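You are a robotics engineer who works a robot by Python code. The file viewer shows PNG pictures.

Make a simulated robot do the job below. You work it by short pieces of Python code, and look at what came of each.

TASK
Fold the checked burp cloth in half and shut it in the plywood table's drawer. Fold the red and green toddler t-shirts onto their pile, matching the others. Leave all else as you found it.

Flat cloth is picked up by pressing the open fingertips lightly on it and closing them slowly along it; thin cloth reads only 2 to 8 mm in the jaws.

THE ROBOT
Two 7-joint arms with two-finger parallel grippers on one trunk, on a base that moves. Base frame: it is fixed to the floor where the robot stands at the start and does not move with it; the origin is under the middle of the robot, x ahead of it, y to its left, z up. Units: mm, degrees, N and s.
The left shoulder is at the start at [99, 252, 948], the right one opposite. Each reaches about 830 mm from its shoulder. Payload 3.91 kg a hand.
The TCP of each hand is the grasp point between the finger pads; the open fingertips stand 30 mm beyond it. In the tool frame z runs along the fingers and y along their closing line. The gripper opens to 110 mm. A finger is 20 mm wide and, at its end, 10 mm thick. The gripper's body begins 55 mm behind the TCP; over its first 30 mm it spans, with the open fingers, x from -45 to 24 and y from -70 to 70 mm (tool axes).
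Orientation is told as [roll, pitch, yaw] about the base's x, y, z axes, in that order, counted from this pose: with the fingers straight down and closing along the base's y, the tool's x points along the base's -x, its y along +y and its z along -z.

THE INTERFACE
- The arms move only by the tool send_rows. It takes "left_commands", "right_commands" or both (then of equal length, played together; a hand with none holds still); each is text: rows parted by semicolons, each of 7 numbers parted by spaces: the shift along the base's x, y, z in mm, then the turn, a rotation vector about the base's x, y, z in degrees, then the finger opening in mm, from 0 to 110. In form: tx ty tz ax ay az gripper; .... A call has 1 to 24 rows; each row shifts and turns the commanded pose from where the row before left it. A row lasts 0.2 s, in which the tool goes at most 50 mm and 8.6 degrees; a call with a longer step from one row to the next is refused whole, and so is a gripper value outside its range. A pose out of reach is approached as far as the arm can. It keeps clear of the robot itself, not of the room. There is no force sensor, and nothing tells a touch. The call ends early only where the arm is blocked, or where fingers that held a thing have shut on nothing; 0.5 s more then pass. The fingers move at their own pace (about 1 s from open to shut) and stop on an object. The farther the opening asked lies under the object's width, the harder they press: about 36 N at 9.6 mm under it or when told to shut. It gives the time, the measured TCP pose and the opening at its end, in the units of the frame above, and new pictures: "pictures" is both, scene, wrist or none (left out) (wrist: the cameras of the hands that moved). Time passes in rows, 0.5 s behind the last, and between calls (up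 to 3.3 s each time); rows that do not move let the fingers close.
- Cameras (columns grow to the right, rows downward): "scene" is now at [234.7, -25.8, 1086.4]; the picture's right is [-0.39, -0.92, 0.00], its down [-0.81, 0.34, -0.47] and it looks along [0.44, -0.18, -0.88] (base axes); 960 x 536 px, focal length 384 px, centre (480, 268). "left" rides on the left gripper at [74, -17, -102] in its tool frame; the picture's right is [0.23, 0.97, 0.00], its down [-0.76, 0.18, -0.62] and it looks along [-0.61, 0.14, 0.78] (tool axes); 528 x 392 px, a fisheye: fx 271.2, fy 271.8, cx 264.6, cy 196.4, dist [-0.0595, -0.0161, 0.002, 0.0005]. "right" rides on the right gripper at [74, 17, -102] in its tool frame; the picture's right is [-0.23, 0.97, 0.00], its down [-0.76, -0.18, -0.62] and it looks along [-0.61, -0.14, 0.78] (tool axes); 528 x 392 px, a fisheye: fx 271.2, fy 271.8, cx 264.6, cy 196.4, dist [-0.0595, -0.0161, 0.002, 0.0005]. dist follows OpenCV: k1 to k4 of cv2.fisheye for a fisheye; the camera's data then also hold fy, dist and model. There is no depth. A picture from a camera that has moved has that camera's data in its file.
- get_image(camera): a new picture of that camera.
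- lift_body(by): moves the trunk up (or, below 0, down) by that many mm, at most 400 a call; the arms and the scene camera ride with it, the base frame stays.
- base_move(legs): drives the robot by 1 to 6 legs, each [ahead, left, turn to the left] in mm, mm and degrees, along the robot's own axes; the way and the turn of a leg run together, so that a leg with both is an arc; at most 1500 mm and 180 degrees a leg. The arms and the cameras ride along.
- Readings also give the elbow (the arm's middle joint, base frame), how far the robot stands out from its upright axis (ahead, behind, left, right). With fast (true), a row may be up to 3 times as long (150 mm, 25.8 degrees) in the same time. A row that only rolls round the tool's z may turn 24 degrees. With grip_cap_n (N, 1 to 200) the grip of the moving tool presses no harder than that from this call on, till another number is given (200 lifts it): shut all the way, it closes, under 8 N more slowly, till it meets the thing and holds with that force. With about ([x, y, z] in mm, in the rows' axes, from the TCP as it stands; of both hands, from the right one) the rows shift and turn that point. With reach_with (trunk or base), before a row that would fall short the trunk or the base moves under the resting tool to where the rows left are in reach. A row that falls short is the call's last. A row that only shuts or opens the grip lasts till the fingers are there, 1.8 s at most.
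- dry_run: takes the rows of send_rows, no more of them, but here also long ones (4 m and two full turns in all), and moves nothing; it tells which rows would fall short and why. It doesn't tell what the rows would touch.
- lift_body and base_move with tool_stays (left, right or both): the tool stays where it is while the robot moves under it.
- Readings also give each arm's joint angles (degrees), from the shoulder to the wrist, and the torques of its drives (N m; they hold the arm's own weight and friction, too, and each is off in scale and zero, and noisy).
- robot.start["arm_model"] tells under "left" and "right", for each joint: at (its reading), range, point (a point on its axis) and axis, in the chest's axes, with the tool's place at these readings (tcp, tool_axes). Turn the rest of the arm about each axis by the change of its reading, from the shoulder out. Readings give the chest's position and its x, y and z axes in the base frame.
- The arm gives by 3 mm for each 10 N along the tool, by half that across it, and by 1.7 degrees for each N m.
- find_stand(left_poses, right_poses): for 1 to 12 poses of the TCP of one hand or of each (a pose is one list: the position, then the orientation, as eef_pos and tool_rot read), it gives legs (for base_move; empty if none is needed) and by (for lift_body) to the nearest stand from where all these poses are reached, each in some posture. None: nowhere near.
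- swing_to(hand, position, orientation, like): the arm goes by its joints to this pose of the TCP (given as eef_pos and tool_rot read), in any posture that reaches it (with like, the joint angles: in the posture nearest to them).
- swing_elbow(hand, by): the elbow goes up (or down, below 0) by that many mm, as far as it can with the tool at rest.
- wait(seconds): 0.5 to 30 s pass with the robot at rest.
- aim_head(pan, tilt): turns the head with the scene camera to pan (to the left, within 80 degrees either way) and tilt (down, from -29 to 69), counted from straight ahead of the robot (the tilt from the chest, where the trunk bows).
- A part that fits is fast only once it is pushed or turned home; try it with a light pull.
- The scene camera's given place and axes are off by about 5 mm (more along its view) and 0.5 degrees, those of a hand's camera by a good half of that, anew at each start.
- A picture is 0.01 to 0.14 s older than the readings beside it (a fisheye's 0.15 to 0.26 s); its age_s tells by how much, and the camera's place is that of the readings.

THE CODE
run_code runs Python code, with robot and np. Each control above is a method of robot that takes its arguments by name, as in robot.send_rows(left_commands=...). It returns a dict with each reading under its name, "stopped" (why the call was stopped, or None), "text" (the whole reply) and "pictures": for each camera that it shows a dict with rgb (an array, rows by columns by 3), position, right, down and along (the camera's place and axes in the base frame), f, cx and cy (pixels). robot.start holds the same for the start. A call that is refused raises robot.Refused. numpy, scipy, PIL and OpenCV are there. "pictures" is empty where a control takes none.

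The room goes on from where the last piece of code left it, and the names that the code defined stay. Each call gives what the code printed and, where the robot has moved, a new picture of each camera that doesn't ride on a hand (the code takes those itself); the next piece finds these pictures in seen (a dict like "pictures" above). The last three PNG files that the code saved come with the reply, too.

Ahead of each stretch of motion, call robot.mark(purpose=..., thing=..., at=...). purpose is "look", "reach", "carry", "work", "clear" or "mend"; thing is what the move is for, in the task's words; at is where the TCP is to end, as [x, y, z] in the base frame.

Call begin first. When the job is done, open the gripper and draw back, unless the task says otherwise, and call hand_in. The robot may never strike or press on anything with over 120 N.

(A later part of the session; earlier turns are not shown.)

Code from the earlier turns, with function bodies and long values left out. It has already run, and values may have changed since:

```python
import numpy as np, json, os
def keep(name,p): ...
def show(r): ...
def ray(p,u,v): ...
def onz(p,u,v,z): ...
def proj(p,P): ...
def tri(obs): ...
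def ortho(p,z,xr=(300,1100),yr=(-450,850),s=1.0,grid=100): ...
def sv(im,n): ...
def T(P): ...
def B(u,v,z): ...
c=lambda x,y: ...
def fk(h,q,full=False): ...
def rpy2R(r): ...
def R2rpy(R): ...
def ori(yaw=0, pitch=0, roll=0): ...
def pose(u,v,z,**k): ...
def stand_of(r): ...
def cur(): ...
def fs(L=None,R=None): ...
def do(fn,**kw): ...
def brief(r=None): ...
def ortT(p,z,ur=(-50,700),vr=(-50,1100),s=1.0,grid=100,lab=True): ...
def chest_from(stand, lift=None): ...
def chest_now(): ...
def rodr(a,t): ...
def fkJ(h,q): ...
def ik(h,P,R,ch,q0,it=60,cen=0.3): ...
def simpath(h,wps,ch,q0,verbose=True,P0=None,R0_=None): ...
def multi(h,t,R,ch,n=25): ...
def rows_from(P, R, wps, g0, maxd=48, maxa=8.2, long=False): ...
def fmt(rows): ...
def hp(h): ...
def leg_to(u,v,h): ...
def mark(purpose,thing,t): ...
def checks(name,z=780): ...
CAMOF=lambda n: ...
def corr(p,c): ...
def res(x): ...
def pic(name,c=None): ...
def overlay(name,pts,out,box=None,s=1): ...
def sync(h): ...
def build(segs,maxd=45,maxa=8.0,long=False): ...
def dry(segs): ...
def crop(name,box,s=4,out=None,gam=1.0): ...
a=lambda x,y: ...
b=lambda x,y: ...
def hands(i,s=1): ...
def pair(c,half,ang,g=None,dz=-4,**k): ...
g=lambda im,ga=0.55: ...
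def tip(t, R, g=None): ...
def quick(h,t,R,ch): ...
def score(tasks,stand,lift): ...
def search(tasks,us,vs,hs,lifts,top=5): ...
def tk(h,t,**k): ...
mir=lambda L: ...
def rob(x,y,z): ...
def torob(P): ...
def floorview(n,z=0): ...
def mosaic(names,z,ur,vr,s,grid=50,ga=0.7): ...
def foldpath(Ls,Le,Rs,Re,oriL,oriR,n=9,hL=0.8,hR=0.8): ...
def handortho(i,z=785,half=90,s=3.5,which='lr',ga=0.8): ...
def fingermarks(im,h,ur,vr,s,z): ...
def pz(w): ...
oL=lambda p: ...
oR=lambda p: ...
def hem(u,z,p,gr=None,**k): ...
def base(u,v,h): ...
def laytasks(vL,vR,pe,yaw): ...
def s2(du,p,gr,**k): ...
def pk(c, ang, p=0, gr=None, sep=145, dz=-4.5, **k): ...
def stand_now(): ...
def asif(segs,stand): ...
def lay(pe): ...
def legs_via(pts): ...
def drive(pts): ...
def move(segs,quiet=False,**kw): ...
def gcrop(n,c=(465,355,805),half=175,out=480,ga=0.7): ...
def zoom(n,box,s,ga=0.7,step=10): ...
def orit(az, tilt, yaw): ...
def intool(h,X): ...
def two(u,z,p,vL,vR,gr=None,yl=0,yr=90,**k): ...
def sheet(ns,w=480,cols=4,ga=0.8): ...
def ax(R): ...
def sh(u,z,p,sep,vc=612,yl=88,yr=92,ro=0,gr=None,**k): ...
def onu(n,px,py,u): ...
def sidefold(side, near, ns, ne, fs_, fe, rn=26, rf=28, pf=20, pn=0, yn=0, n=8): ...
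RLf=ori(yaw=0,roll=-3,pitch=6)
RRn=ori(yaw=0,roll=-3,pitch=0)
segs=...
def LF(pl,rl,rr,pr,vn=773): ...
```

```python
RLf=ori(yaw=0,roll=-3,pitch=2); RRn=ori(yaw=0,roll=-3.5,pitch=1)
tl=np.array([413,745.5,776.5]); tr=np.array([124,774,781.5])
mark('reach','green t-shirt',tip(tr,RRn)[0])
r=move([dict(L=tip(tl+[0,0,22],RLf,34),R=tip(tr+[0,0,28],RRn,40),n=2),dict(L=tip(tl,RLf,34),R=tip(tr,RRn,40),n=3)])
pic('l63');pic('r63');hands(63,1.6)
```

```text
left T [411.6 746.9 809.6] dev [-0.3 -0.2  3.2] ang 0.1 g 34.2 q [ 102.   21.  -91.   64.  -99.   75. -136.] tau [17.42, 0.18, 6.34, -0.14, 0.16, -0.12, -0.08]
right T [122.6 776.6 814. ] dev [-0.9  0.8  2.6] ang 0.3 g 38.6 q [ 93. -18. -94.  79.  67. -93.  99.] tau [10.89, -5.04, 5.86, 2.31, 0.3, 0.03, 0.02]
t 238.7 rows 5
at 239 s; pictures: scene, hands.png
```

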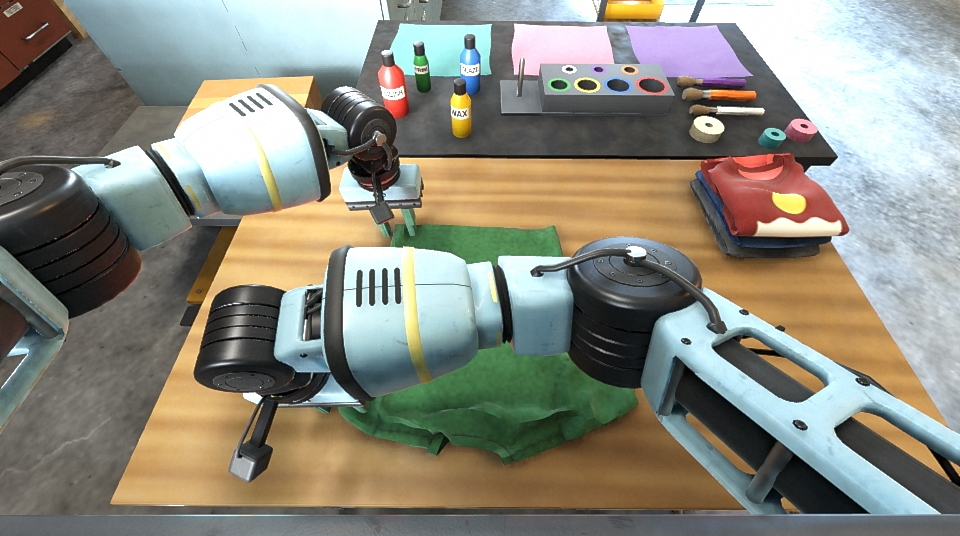

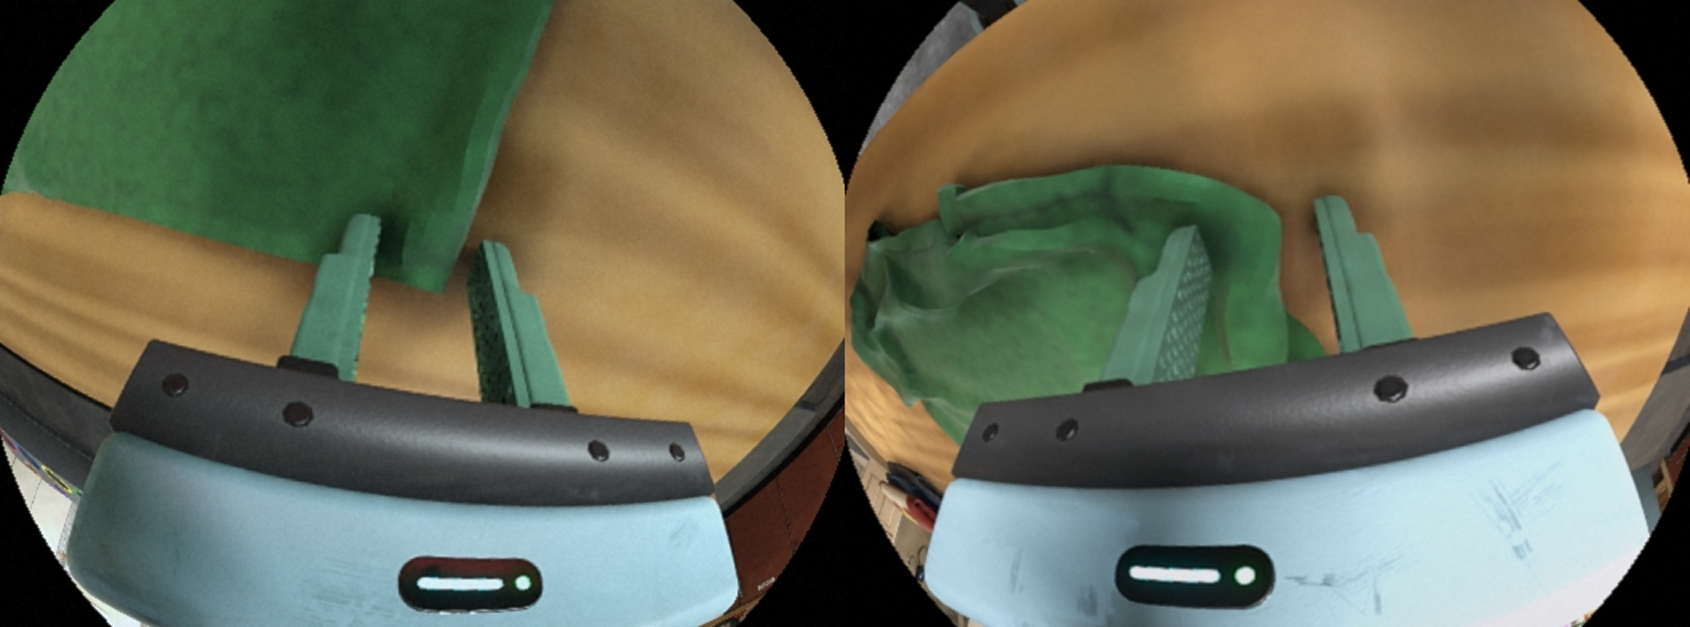

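```python
tl2=tl+[0,-15,-0.5]; tr2=tr+[0,-18,-1]
r=move([dict(L=tip(tl2,RLf,0),R=tip(tr2,RRn,0),n=6),dict(L=(None,None,0),R=(None,None,0))])
pic('l64');pic('r64');hands(64,1.6)
```

```text
left T [412.6 733.3 809.6] dev [0.6 1.2 3.7] ang 0.3 g 3.2 q [ 102.   19.  -91.   63.  -99.   75. -135.] tau [15.61, -0.85, 5.76, 0.05, 0.4, -0.2, -0.14]
right T [122.2 760.  814.7] dev [-1.2  2.1  4.3] ang 0.3 g 3.4 q [ 93. -15. -94.  84.  67. -93. 100.] tau [10.83, -2.12, 4.73, 1.79, 0.18, -0.43, 0.07]
t 240.2 rows 7
at 240 s; pictures: scene, hands.png
```

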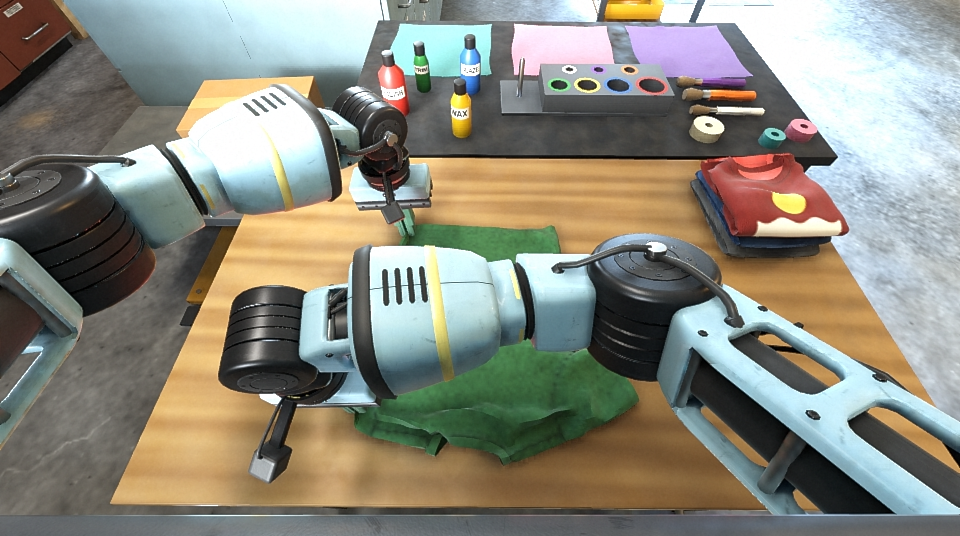

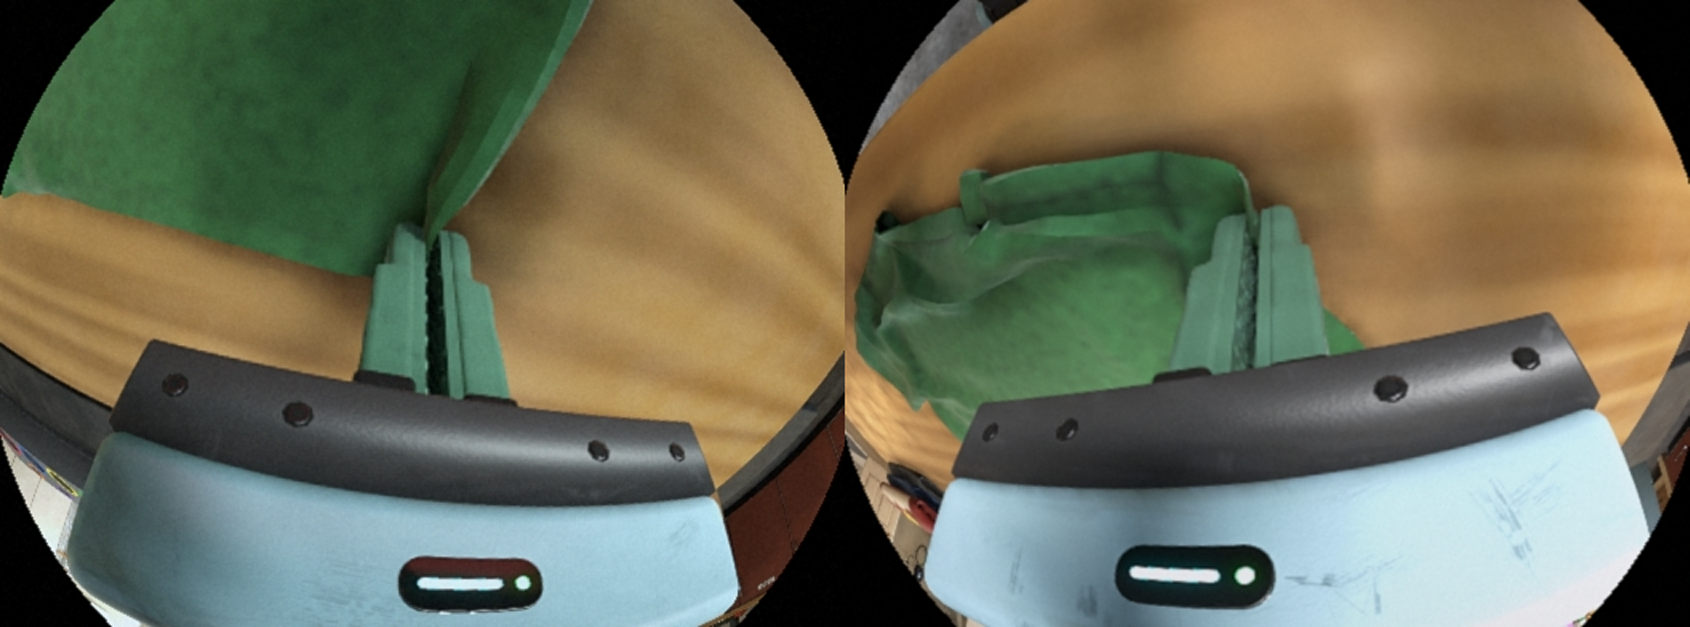

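```python
Ls=np.array([413,731,779.5]); Rs=np.array([124,757,784.5])
Le=np.array([412,668,793]); Re=np.array([125,651,801])
for pf,rf in [(8,28),(14,28),(22,28)]:
    A=foldpath(Ls,Le,Rs,Re,lambda f:ori(yaw=0,roll=-3+(rf+3)*f,pitch=2+(pf-2)*f),lambda f:ori(yaw=0,roll=-3.5+33.5*f,pitch=1),n=8,hL=0.75,hR=0.8)
    print(pf,rf,end=' '); dry(A)
```

```text
8 28 DRY every row is in reach
14 28 DRY every row is in reach
22 28 DRY every row is in reach
at 240 s; pictures: scene
```

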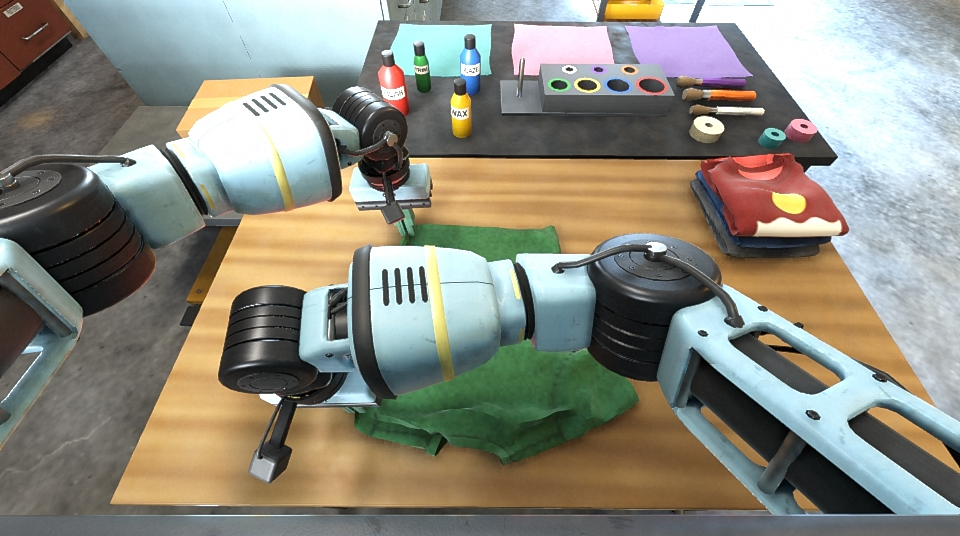

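```python
oLf=lambda f:ori(yaw=0,roll=-3+31*f,pitch=2+8*f); oRn=lambda f:ori(yaw=0,roll=-3.5+33.5*f,pitch=1)
A=foldpath(Ls,Le,Rs,Re,oLf,oRn,n=8,hL=0.75,hR=0.8)
mark('work','green t-shirt',tip(Re,oRn(1))[0])
r=move(A)
pic('s65');pic('l65');pic('r65');hands(65,1.6)
handortho(65,788,110,3.2)
sv(mosaic(['s65'],788,(0,500),(340,860),2.2,50,0.8),'ort.png')
```

```text
left T [407.1 654.2 819.5] dev [0.3 0.1 0.4] ang 0.3 g 3.2 q [ 106.   -6. -105.   47. -112.   90. -124.] tau [19.12, -0.23, 5.82, -1.12, -0.19, 0.31, -0.01]
right T [124.3 635.5 827.3] dev [-0.1 -0.5  0.3] ang 0.2 g 3.4 q [ 82.  25. -86. 123.  55. -67.  95.] tau [13.24, -1.05, 7.06, 4.39, -0.01, 0.33, 0.06]
t 242.3 rows 8
at 242 s; pictures: scene, hands.png, ho.png, ort.png
```

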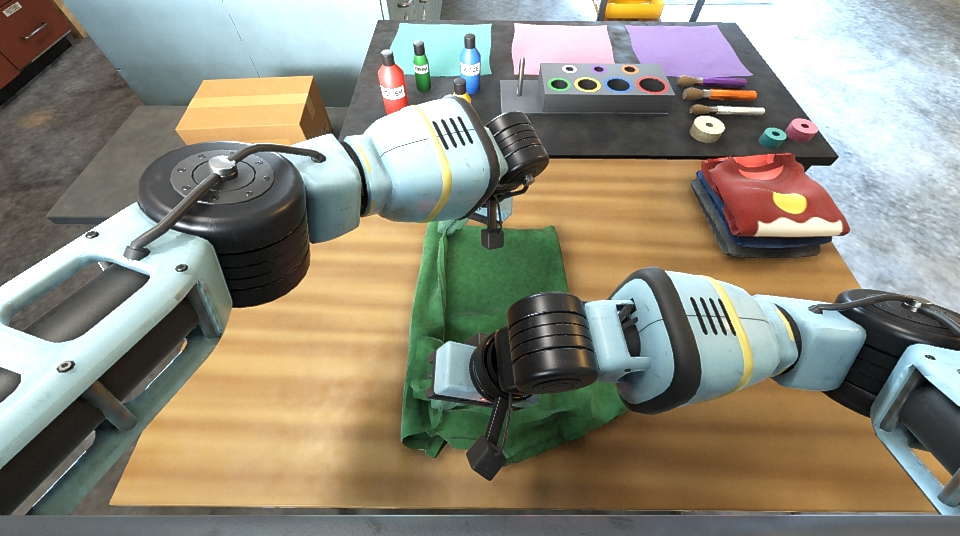

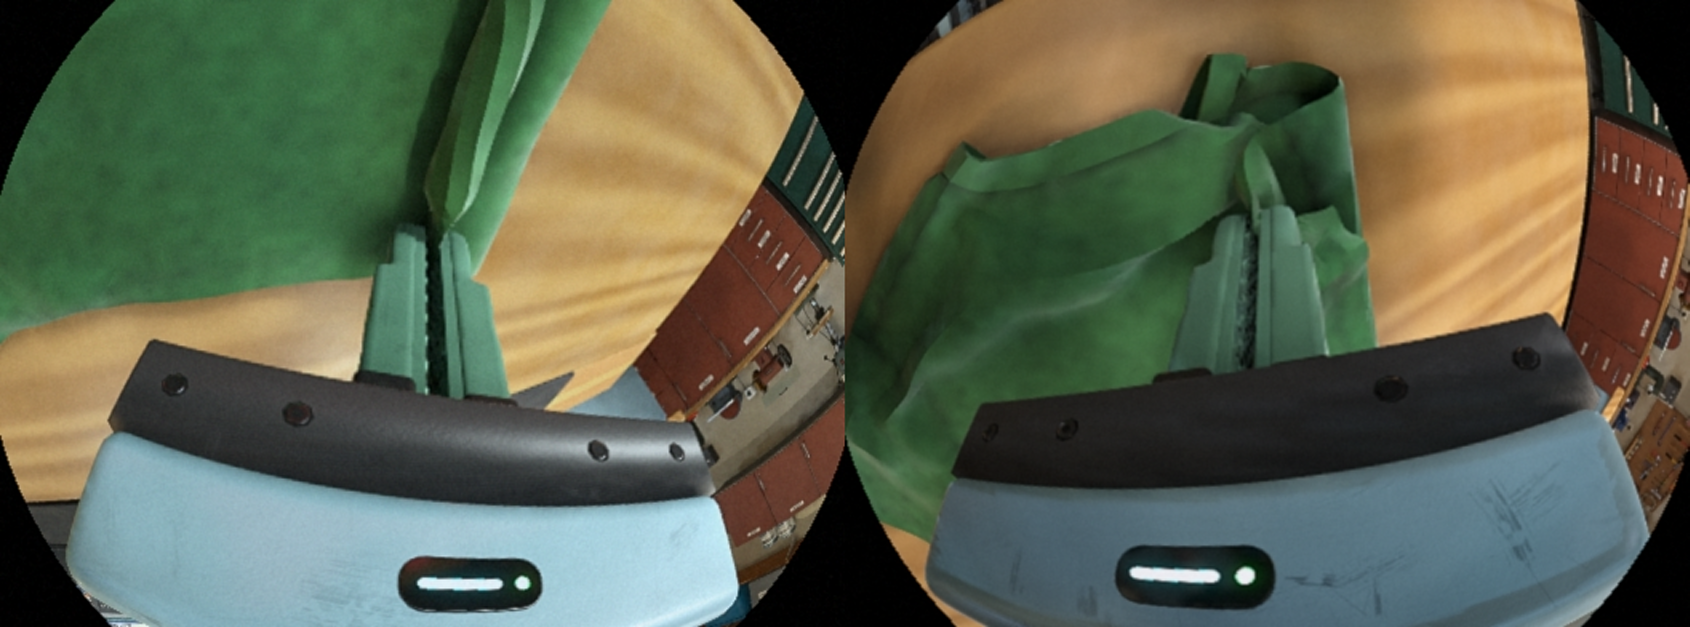

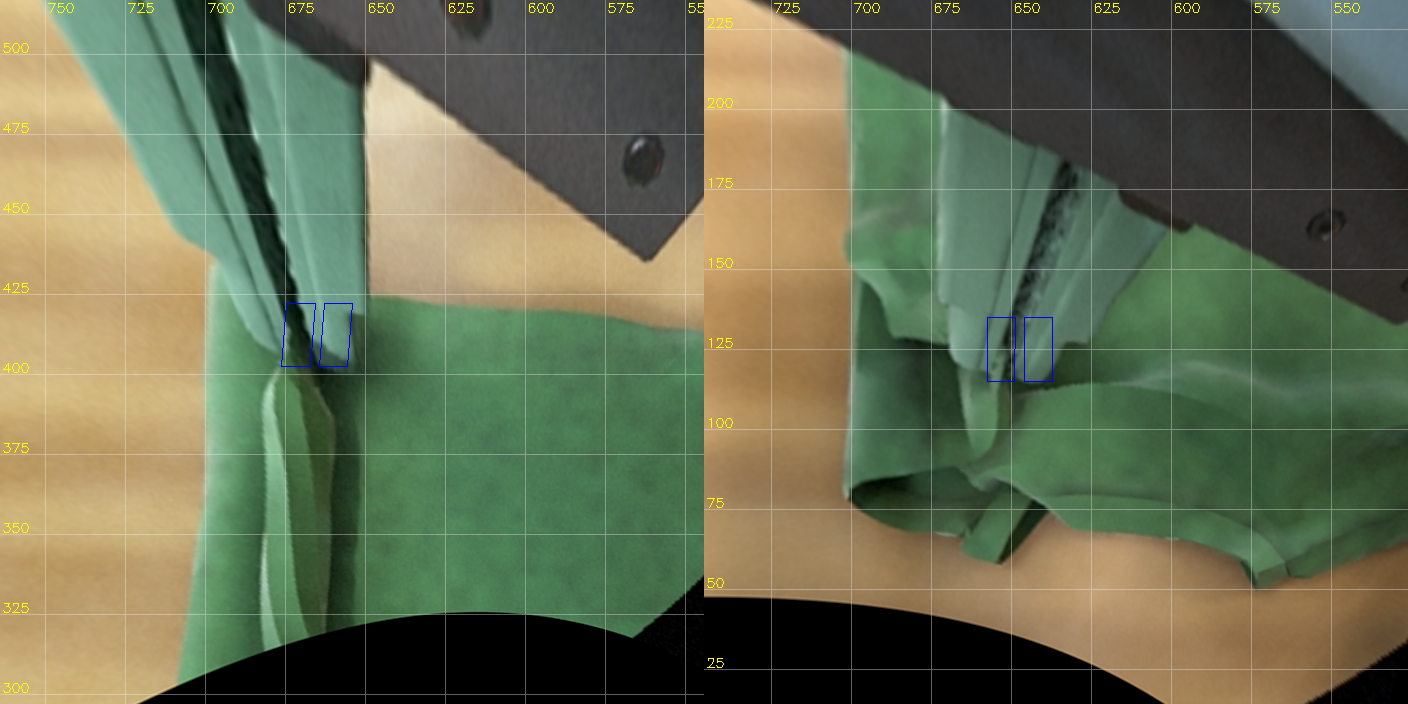

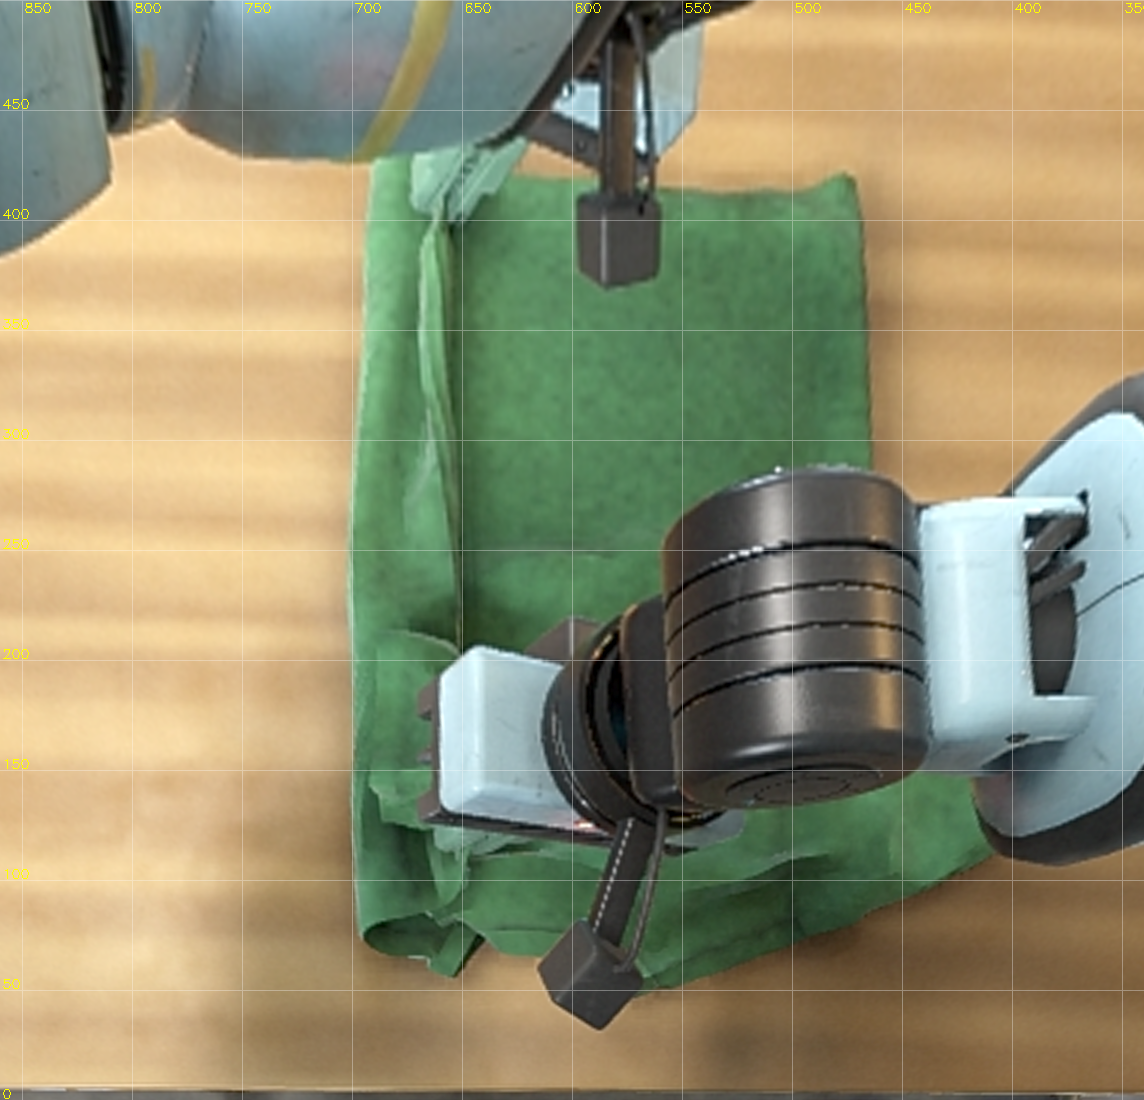

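```python
rel=[dict(L=tip((412,664,793),oLf(1)),R=tip((125,642,801),oRn(1)),n=1),
     dict(L=tip((412,660,795),oLf(1),20),R=tip((125,638,803),oRn(1),22),n=2),
     dict(L=tip((412,630,800),oLf(1),24),R=tip((125,606,812),oRn(1),26),n=2),
     dict(L=tip((400,625,850),ori(yaw=0,roll=18,pitch=8),30),R=tip((135,560,865),ori(yaw=0,roll=20),34),n=2)]
RLn=ori(yaw=0,roll=3,pitch=0); RRf=ori(yaw=0,roll=3,pitch=2)
go=[dict(L=tip((290,680,875),ori(yaw=0,roll=6,pitch=3),38),R=tip((250,430,880),ori(yaw=0,roll=8),34)),
    dict(L=tip((150,610,870),RLn,38),R=tip((390,455,860),RRf,34)),
    dict(L=tip((130,415,825),RLn,38),R=tip((405,478,830),RRf,34))]
dry(rel+go+[dict(L=tip((130,412,777),RLn,38),R=tip((405,478,781),RRf,34))])
```

```text
DRY left hand would fall short: row 7, 8 (row 7: the arm would meet the robot's body; short by 16.0 mm and 0.0 degrees; no clear posture reaches the last pose from here; it does with the base -71.0 mm ahead and -71.0 to the left and the trunk moved by -150.0; with reach_with the robot looks for a place from which the rows are in reach)
at 242 s; pictures: scene
```

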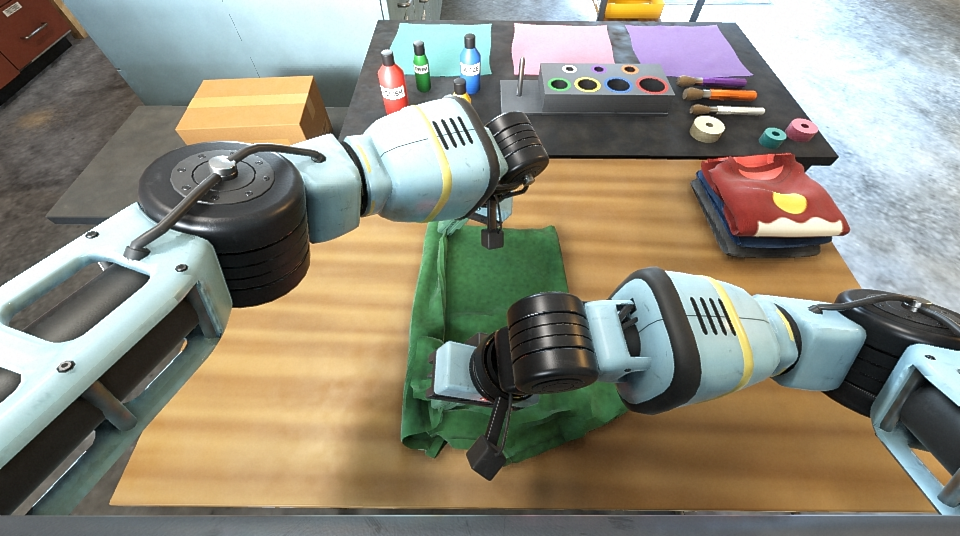

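```python
RLf2=ori(yaw=0,roll=3,pitch=4); RRn2=ori(yaw=0,roll=3,pitch=0)
for rn,pn,rf in [(28,0,28),(18,0,28),(15,0,20),(20,-8,28)]:
    Ls2=np.array([405,497,780.]); Rs2=np.array([128,424,784.]); Le2=np.array([405,552,793.]); Re2=np.array([128,620,806.])
    A=[dict(L=tip((405,485,830),RLf2,34),R=tip((128,408,830),RRn2,38)),dict(L=tip(Ls2,RLf2),R=tip(Rs2,RRn2))]+foldpath(Ls2,Le2,Rs2,Re2,lambda f:ori(yaw=0,roll=3-(rf+3)*f,pitch=4),lambda f:ori(yaw=0,roll=3-(rn+3)*f,pitch=pn*f),n=6)
    print(rn,pn,rf,end=' '); dry(rel+A)
for st in [(-205,510,0),(-230,520,0)]:
    Ls3=np.array([128,424,780.]); Rs3=np.array([405,497,784.]); Le3=np.array([128,620,802.]); Re3=np.array([405,552,798.])
    A=[dict(R=tip((405,485,830),RLf2,34),L=tip((128,408,830),RRn2,38)),dict(R=tip(Rs3,RLf2),L=tip(Ls3,RRn2))]+foldpath(Ls3,Le3,Rs3,Re3,lambda f:ori(yaw=0,roll=3-33*f),lambda f:ori(yaw=0,roll=3-31*f,pitch=4+8*f),n=6)
    print(st,end=' '); dry(rel+go[:1]+asif(go[1:2]+A,st))
```

```text
28 0 28 DRY left hand would fall short: row 5, 6, 7, 8 (row 5: the arm would meet the robot's body; short by 61.0 mm and 7.0 degrees; another posture of the arm reaches the last pose; with reach_with the robot looks for a place from which the rows are in reach)
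18 0 28 DRY left hand would fall short: row 5, 6, 7 (row 5: the arm would meet the robot's body; short by 61.0 mm and 7.0 degrees; another posture of the arm reaches the last pose; with reach_with the robot looks for a place from which the rows are in reach)
15 0 20 DRY left hand would fall short: row 5, 6, 7 (row 5: the arm would meet the robot's body; short by 61.0 mm and 7.0 degrees; another posture of the arm reaches the last pose; with reach_with the robot looks for a place from which the rows are in reach)
20 -8 28 DRY left hand would fall short: row 5, 6, 7 (row 5: the arm would meet the robot's body; short by 61.0 mm and 7.0 degrees; another posture of the arm reaches the last pose; with reach_with the robot looks for a place from which the rows are in reach)
(-205, 510, 0) DRY right hand would fall short: row 13, 14 (row 13: the arm would meet the robot's body; short by 16.0 mm and 6.0 degrees; no clear posture reaches the last pose from here; it does with the base 0.0 mm ahead and 100.0 to the left and the trunk moved by -150.0; with reach_with the robot looks for a place from which the rows are in reach)
(-230, 520, 0) DRY right hand would fall short: row 12, 13, 14 (row 12: the arm would meet the robot's body; short by 13.0 mm and 5.0 degrees; no clear posture reaches the last pose from here; it does with the base 0.0 mm ahead and 100.0 to the left and the trunk moved by -150.0; with reach_with the robot looks for a place from which the rows are in reach)
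at 242 s; pictures: scene
```

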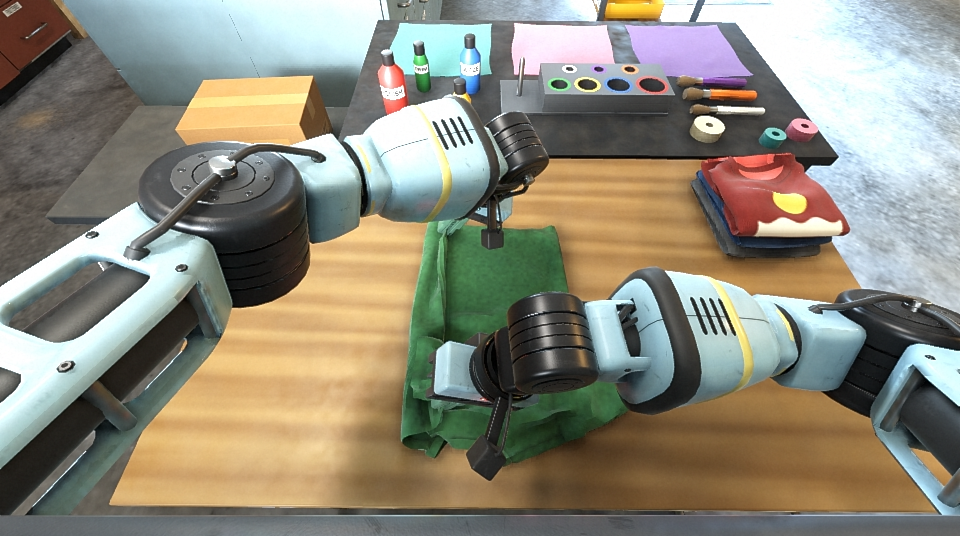

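```python
def RF(pn,rf,pf,st=None,r0=2,yn=0,pf0=2):
    Rn=ori(yaw=yn,roll=r0,pitch=pn); Rf=ori(yaw=0,roll=3,pitch=pf0)
    Ls3=np.array([128,424,780.]); Rs3=np.array([405,497,784.]); Le3=np.array([128,620,802.]); Re3=np.array([405,552,798.])
    A=[dict(L=tip((150,610,860),Rn,38),R=tip((390,455,860),Rf,34)),dict(R=tip((405,485,830),Rf,34),L=tip((132,412,820),Rn,38)),dict(R=tip((405,485,784),Rf),L=tip((128,408,780),Rn)),dict(R=tip(Rs3,Rf),L=tip(Ls3,Rn))]+foldpath(Ls3,Le3,Rs3,Re3,lambda f:ori(yaw=yn*(1-f),roll=r0-(30+r0)*f,pitch=pn*(1-f)),lambda f:ori(yaw=0,roll=3-(rf+3)*f,pitch=pf0+(pf-pf0)*f),n=6)
    return rel+go[:1]+(asif(A,st) if st else A)
for a_ in [(-8,28,12),(-14,28,12),(-8,22,20),(-14,22,20),(0,28,12,(-205,560,0)),(0,22,20,(-205,560,0)),(0,28,22,(-205,550,0))]:
    print(a_,end=' '); dry(RF(*a_))
```

```text
(-8, 28, 12) DRY left hand would fall short: row 7, 8 (row 7: the arm would meet the robot's body; short by 14.0 mm and 0.0 degrees; another posture of the arm reaches the last pose; with reach_with the robot looks for a place from which the rows are in reach)
(-14, 28, 12) DRY left hand would fall short: row 7, 8, 9 (row 7: the arm would meet the robot's body; short by 14.0 mm and 0.0 degrees; another posture of the arm reaches the last pose; with reach_with the robot looks for a place from which the rows are in reach)
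(-8, 22, 20) DRY left hand would fall short: row 7, 8 (row 7: the arm would meet the robot's body; short by 14.0 mm and 0.0 degrees; another posture of the arm reaches the last pose; with reach_with the robot looks for a place from which the rows are in reach)
(-14, 22, 20) DRY left hand would fall short: row 7, 8, 9 (row 7: the arm would meet the robot's body; short by 14.0 mm and 0.0 degrees; another posture of the arm reaches the last pose; with reach_with the robot looks for a place from which the rows are in reach)
(0, 28, 12, (-205, 560, 0)) DRY every row is in reach
(0, 22, 20, (-205, 560, 0)) DRY every row is in reach
(0, 28, 22, (-205, 550, 0)) DRY every row is in reach
at 242 s; pictures: scene
```

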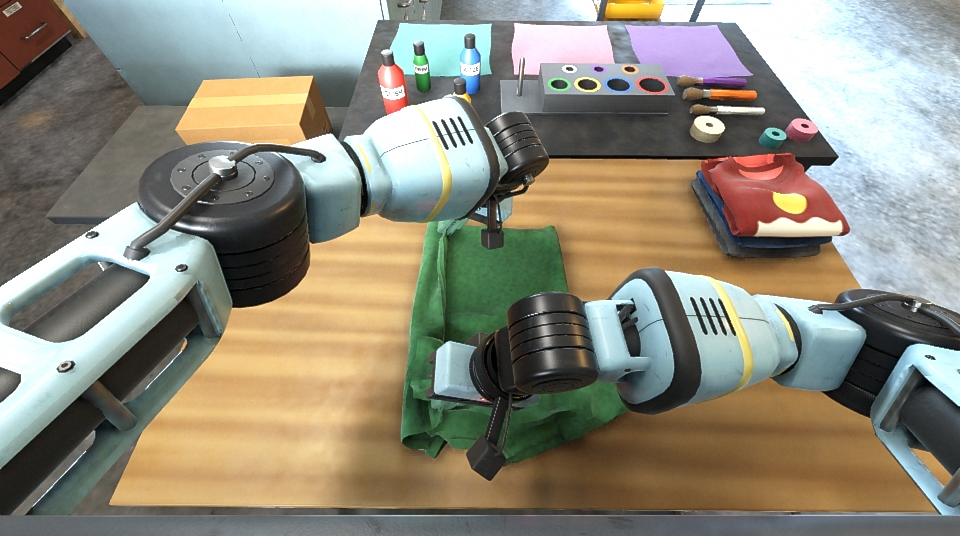

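```python
mark('clear','green t-shirt',tip((135,560,865),ori(yaw=0,roll=20))[0])
go1=[dict(L=tip((310,735,875),ori(yaw=0,roll=6,pitch=3),38),R=tip((235,470,880),ori(yaw=0,roll=8),34))]
r=move(rel+go1)
if r:
    mark('reach','green t-shirt',tip((235,425,880),ori(yaw=0,roll=8))[0])
    drive([(-203,555,0)])
pic('s66');pic('l66');pic('r66');hands(66,1.6)
sv(mosaic(['s66'],786,(0,500),(340,860),2.2,50,0.8),'ort.png')
```

```text
left T [307.8 732.4 905.5] dev [-0.6  0.5  0.7] ang 0.4 g 38.0 q [ 111.   29.  -92.   99. -100.   91. -110.] tau [16.5, 0.58, 9.37, -0.46, 0.18, 0.29, -0.06]
right T [234.6 466.2 910.1] dev [-0.4  0.4  0.4] ang 0.1 g 33.8 q [101.  41. -80. 116.  82. -87.  74.] tau [15.77, 1.13, 8.28, 1.8, -0.01, -0.02, 0.04]
t 245.0 rows 11
legs [[-1.7, -45.1, -0.2]] stopped None t 246.4 stand [-203.1  554.7    0. ]
at 246 s; pictures: scene, hands.png, ort.png
```

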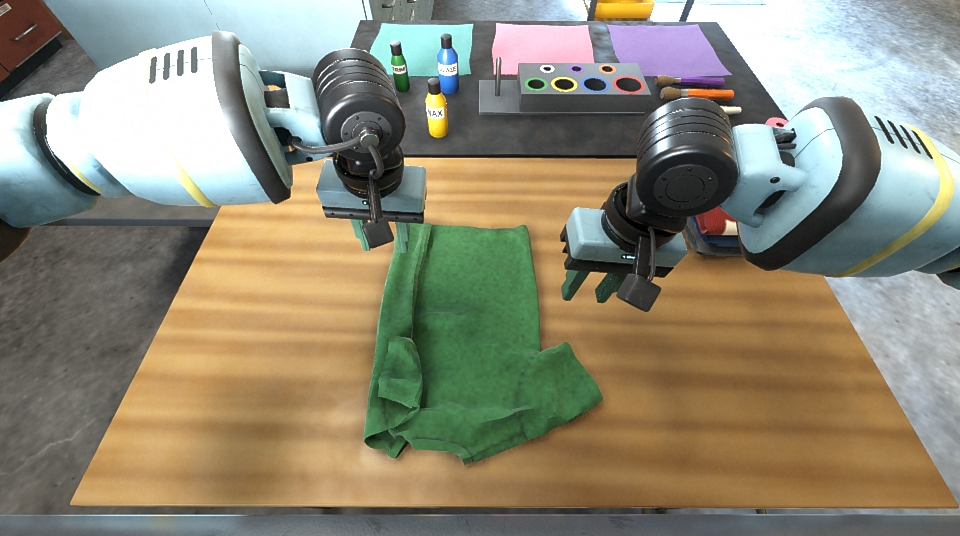

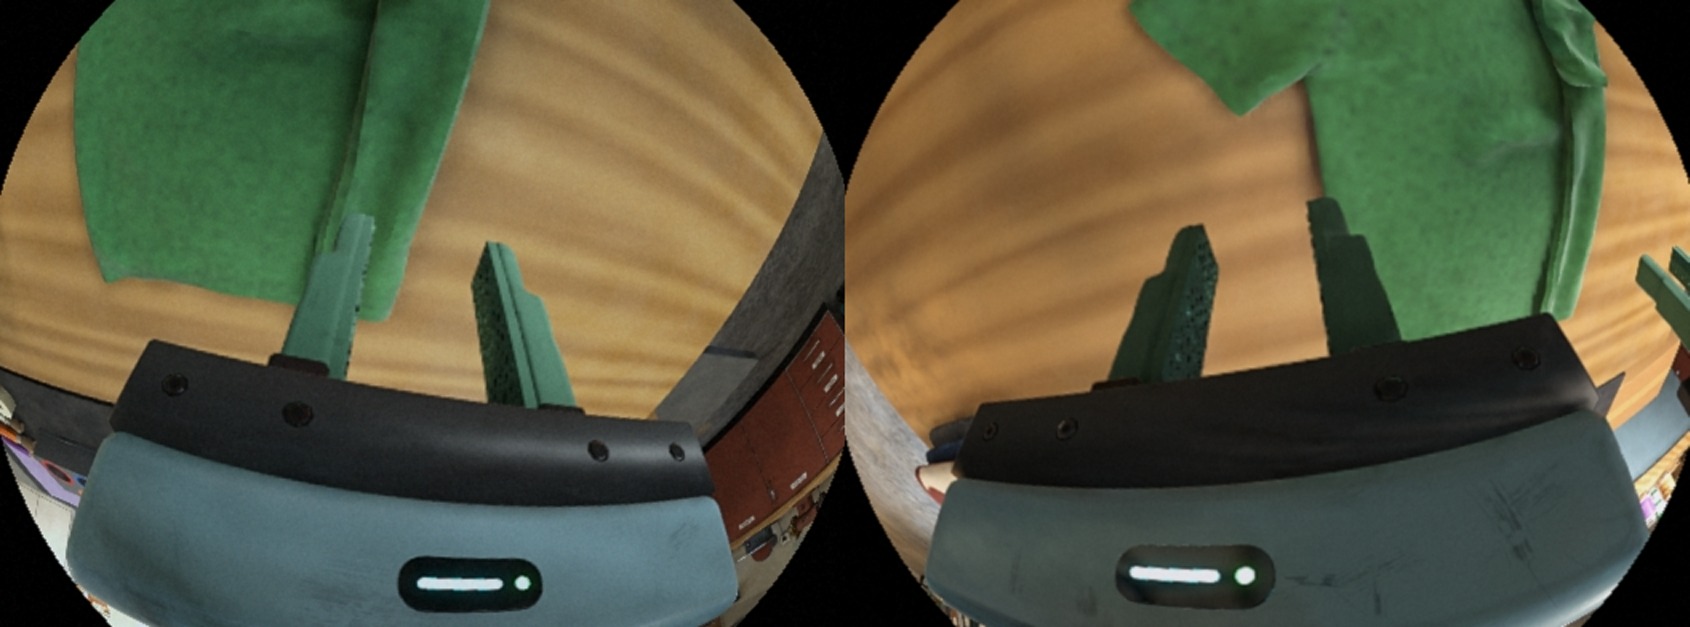

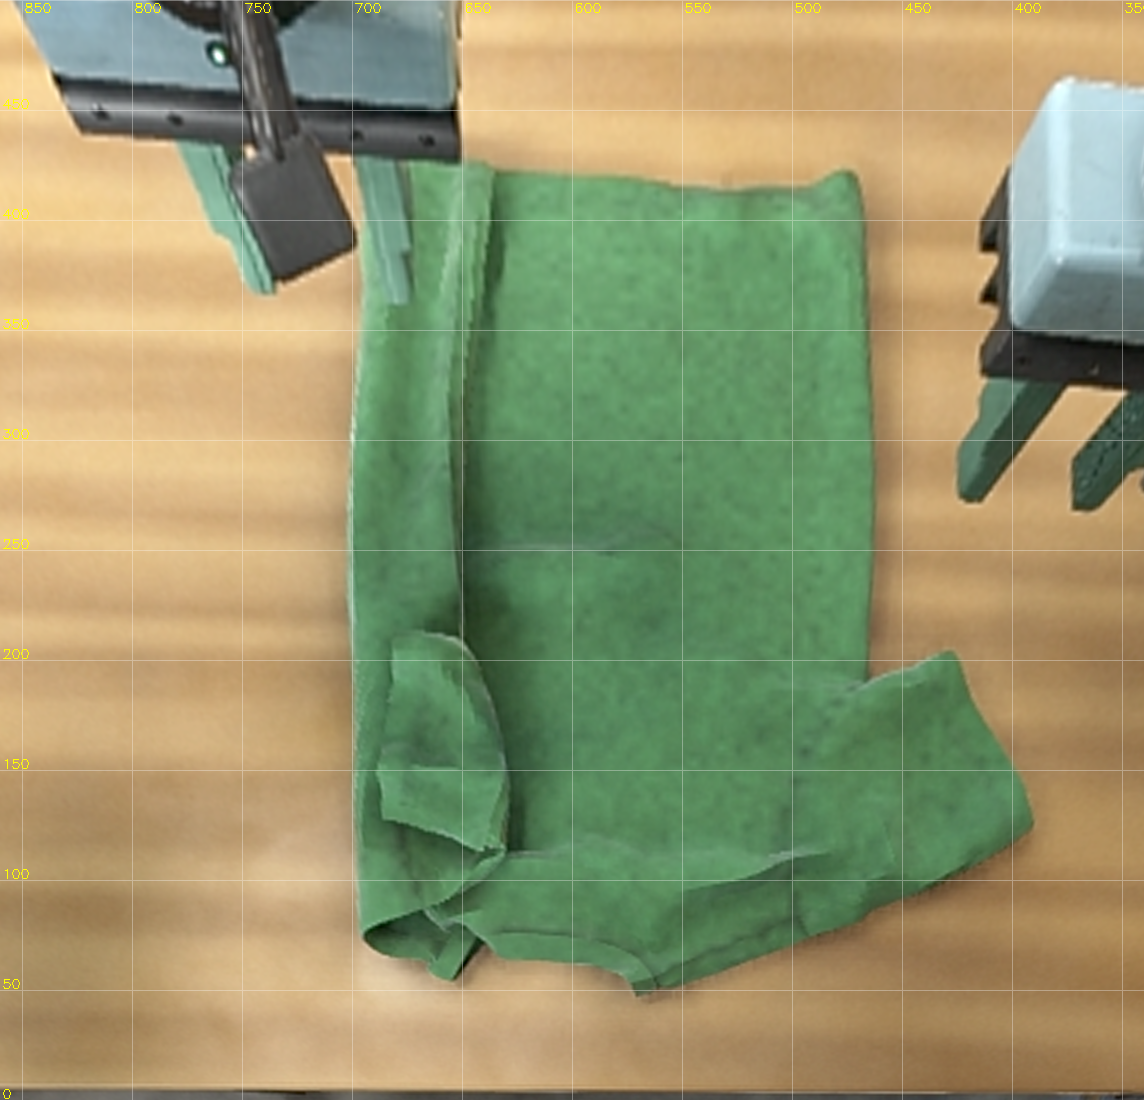

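```python
X,e=tri([('s66',412,339),('r66',474,54)]); print(T(X).round(),e)
RLn=ori(yaw=0,roll=3,pitch=0); RRf=ori(yaw=0,roll=3,pitch=2)
go=[dict(L=tip((165,600,868),RLn,38),R=tip((380,440,865),RRf,34)),
    dict(L=tip((134,412,818),RLn,40),R=tip((406,478,825),RRf,34))]
dry(go+[dict(L=tip((134,408,777),RLn,40),R=tip((406,478,781),RRf,34))])
```

```text
[193. 641. 834.] [5.0, 5.0]
DRY every row is in reach
at 246 s; pictures: scene
```

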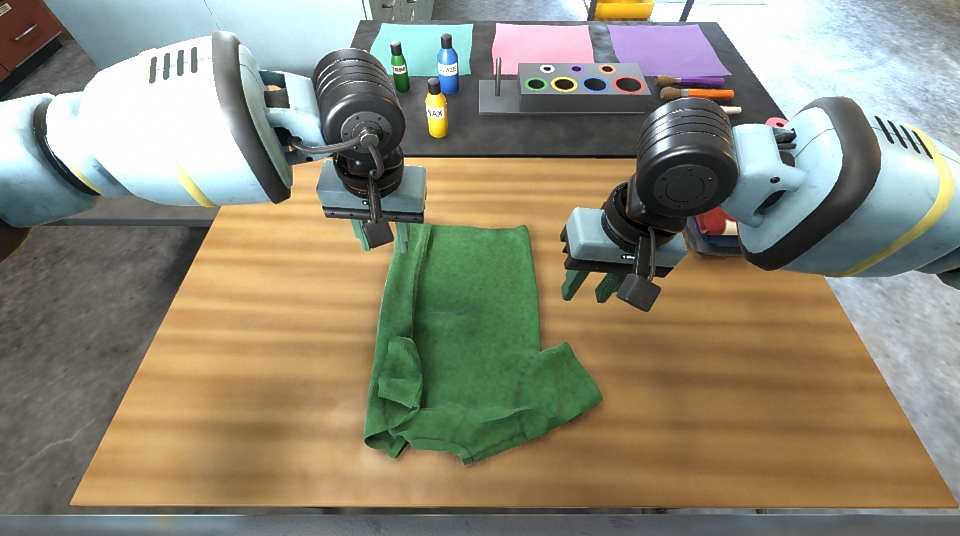

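```python
mark('reach','green t-shirt',tip((134,412,818),RLn)[0])
r=move(go)
pic('s67');pic('l67');pic('r67')
hands(67,1.8)
handortho(67,784,90,3.5)
```

```text
left T [133.7 410.9 847.9] dev [-0.3  0.5 -0.1] ang 0.4 g 38.0 q [ 101.  -12.  -96.   88. -104.   90.  -79.] tau [13.14, -2.49, 9.2, 1.45, 0.15, 0.04, -0.07]
right T [404.7 476.3 854.9] dev [-0.2 -0.1 -0. ] ang 0.1 g 33.8 q [102.  14. -83.  64.  76. -84.  50.] tau [20.47, 0.22, 7.27, 2.21, -0.04, 0.02, 0.05]
t 248.7 rows 9
at 249 s; pictures: scene, hands.png, ho.png
```

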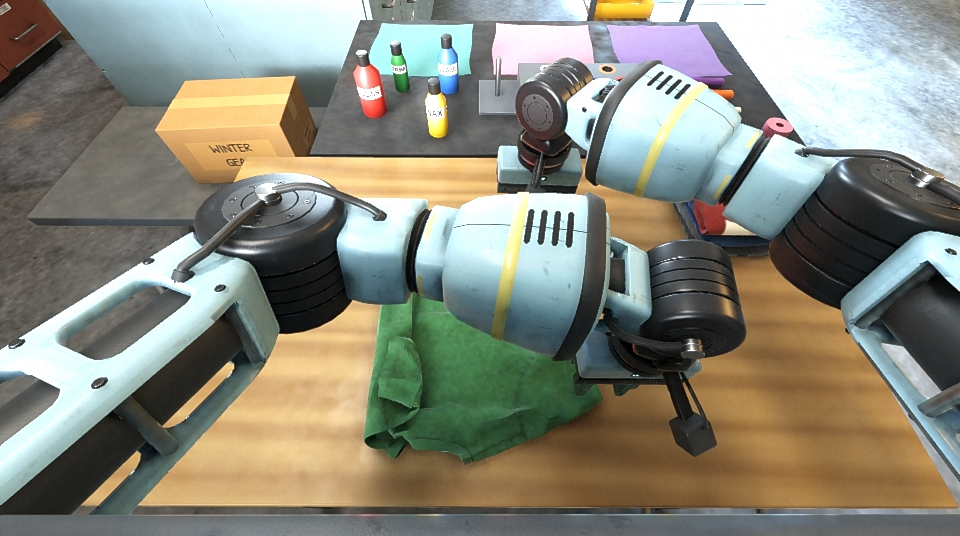

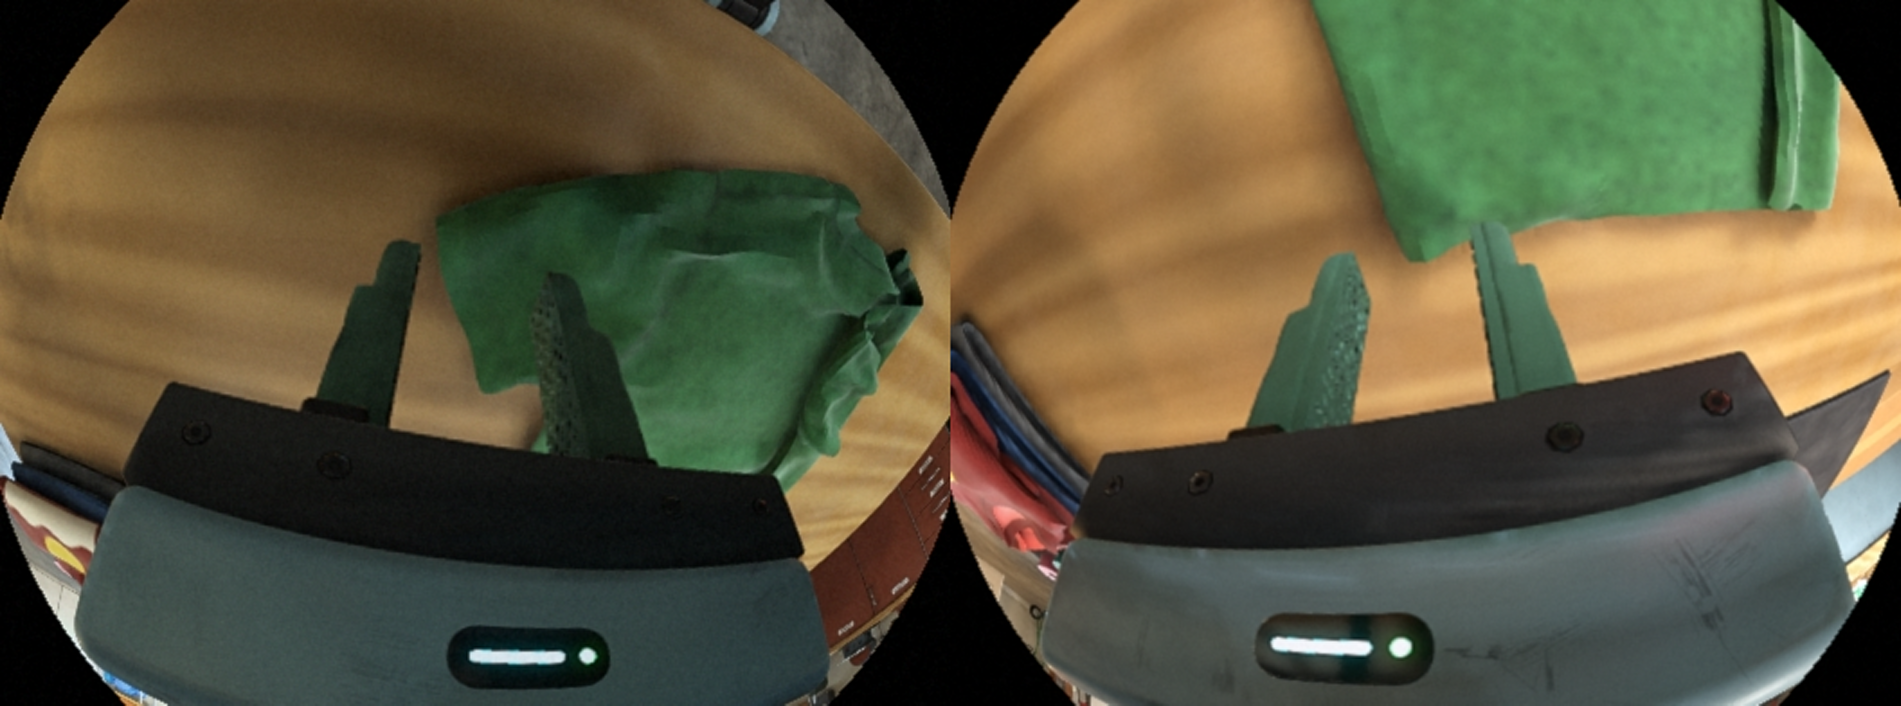

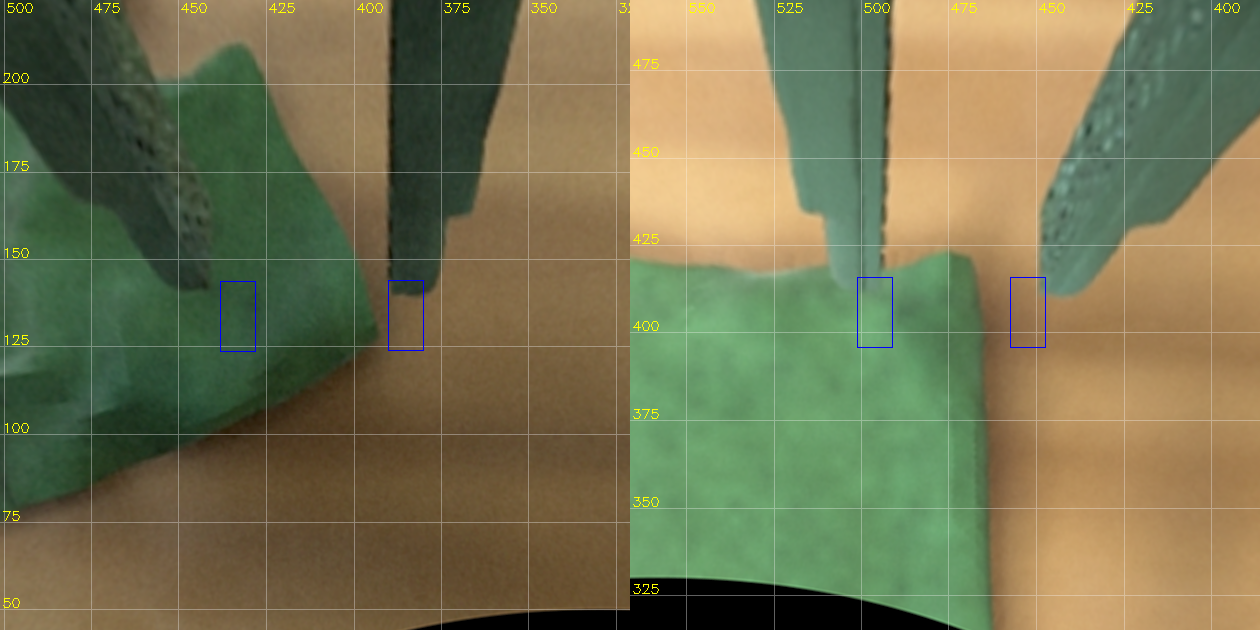

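```python
tl=np.array([134,408.5,776.5]); tr=np.array([405,477,781.5])
mark('reach','green t-shirt',tip(tl,RLn)[0])
r=move([dict(L=tip(tl+[0,0,18],RLn,40),R=tip(tr+[0,0,18],RRf,34),n=1),dict(L=tip(tl,RLn,40),R=tip(tr,RRf,34),n=3)])
pic('l68');pic('r68');hands(68,1.6)
```

```text
left T [133.3 406.8 807.4] dev [-0.7 -0.1  0.9] ang 0.1 g 38.0 q [  98.  -13.  -99.   84. -107.   87.  -80.] tau [12.55, -3.65, 7.49, 1.26, 0.27, -0.01, -0.06]
right T [404.1 475.4 815.4] dev [ 0.1 -0.   4. ] ang 0.1 g 33.8 q [ 99.  13. -85.  61.  76. -79.  48.] tau [16.87, -0.63, 5.0, 1.28, -0.03, 0.19, 0.04]
t 249.9 rows 4
at 250 s; pictures: scene, hands.png
```

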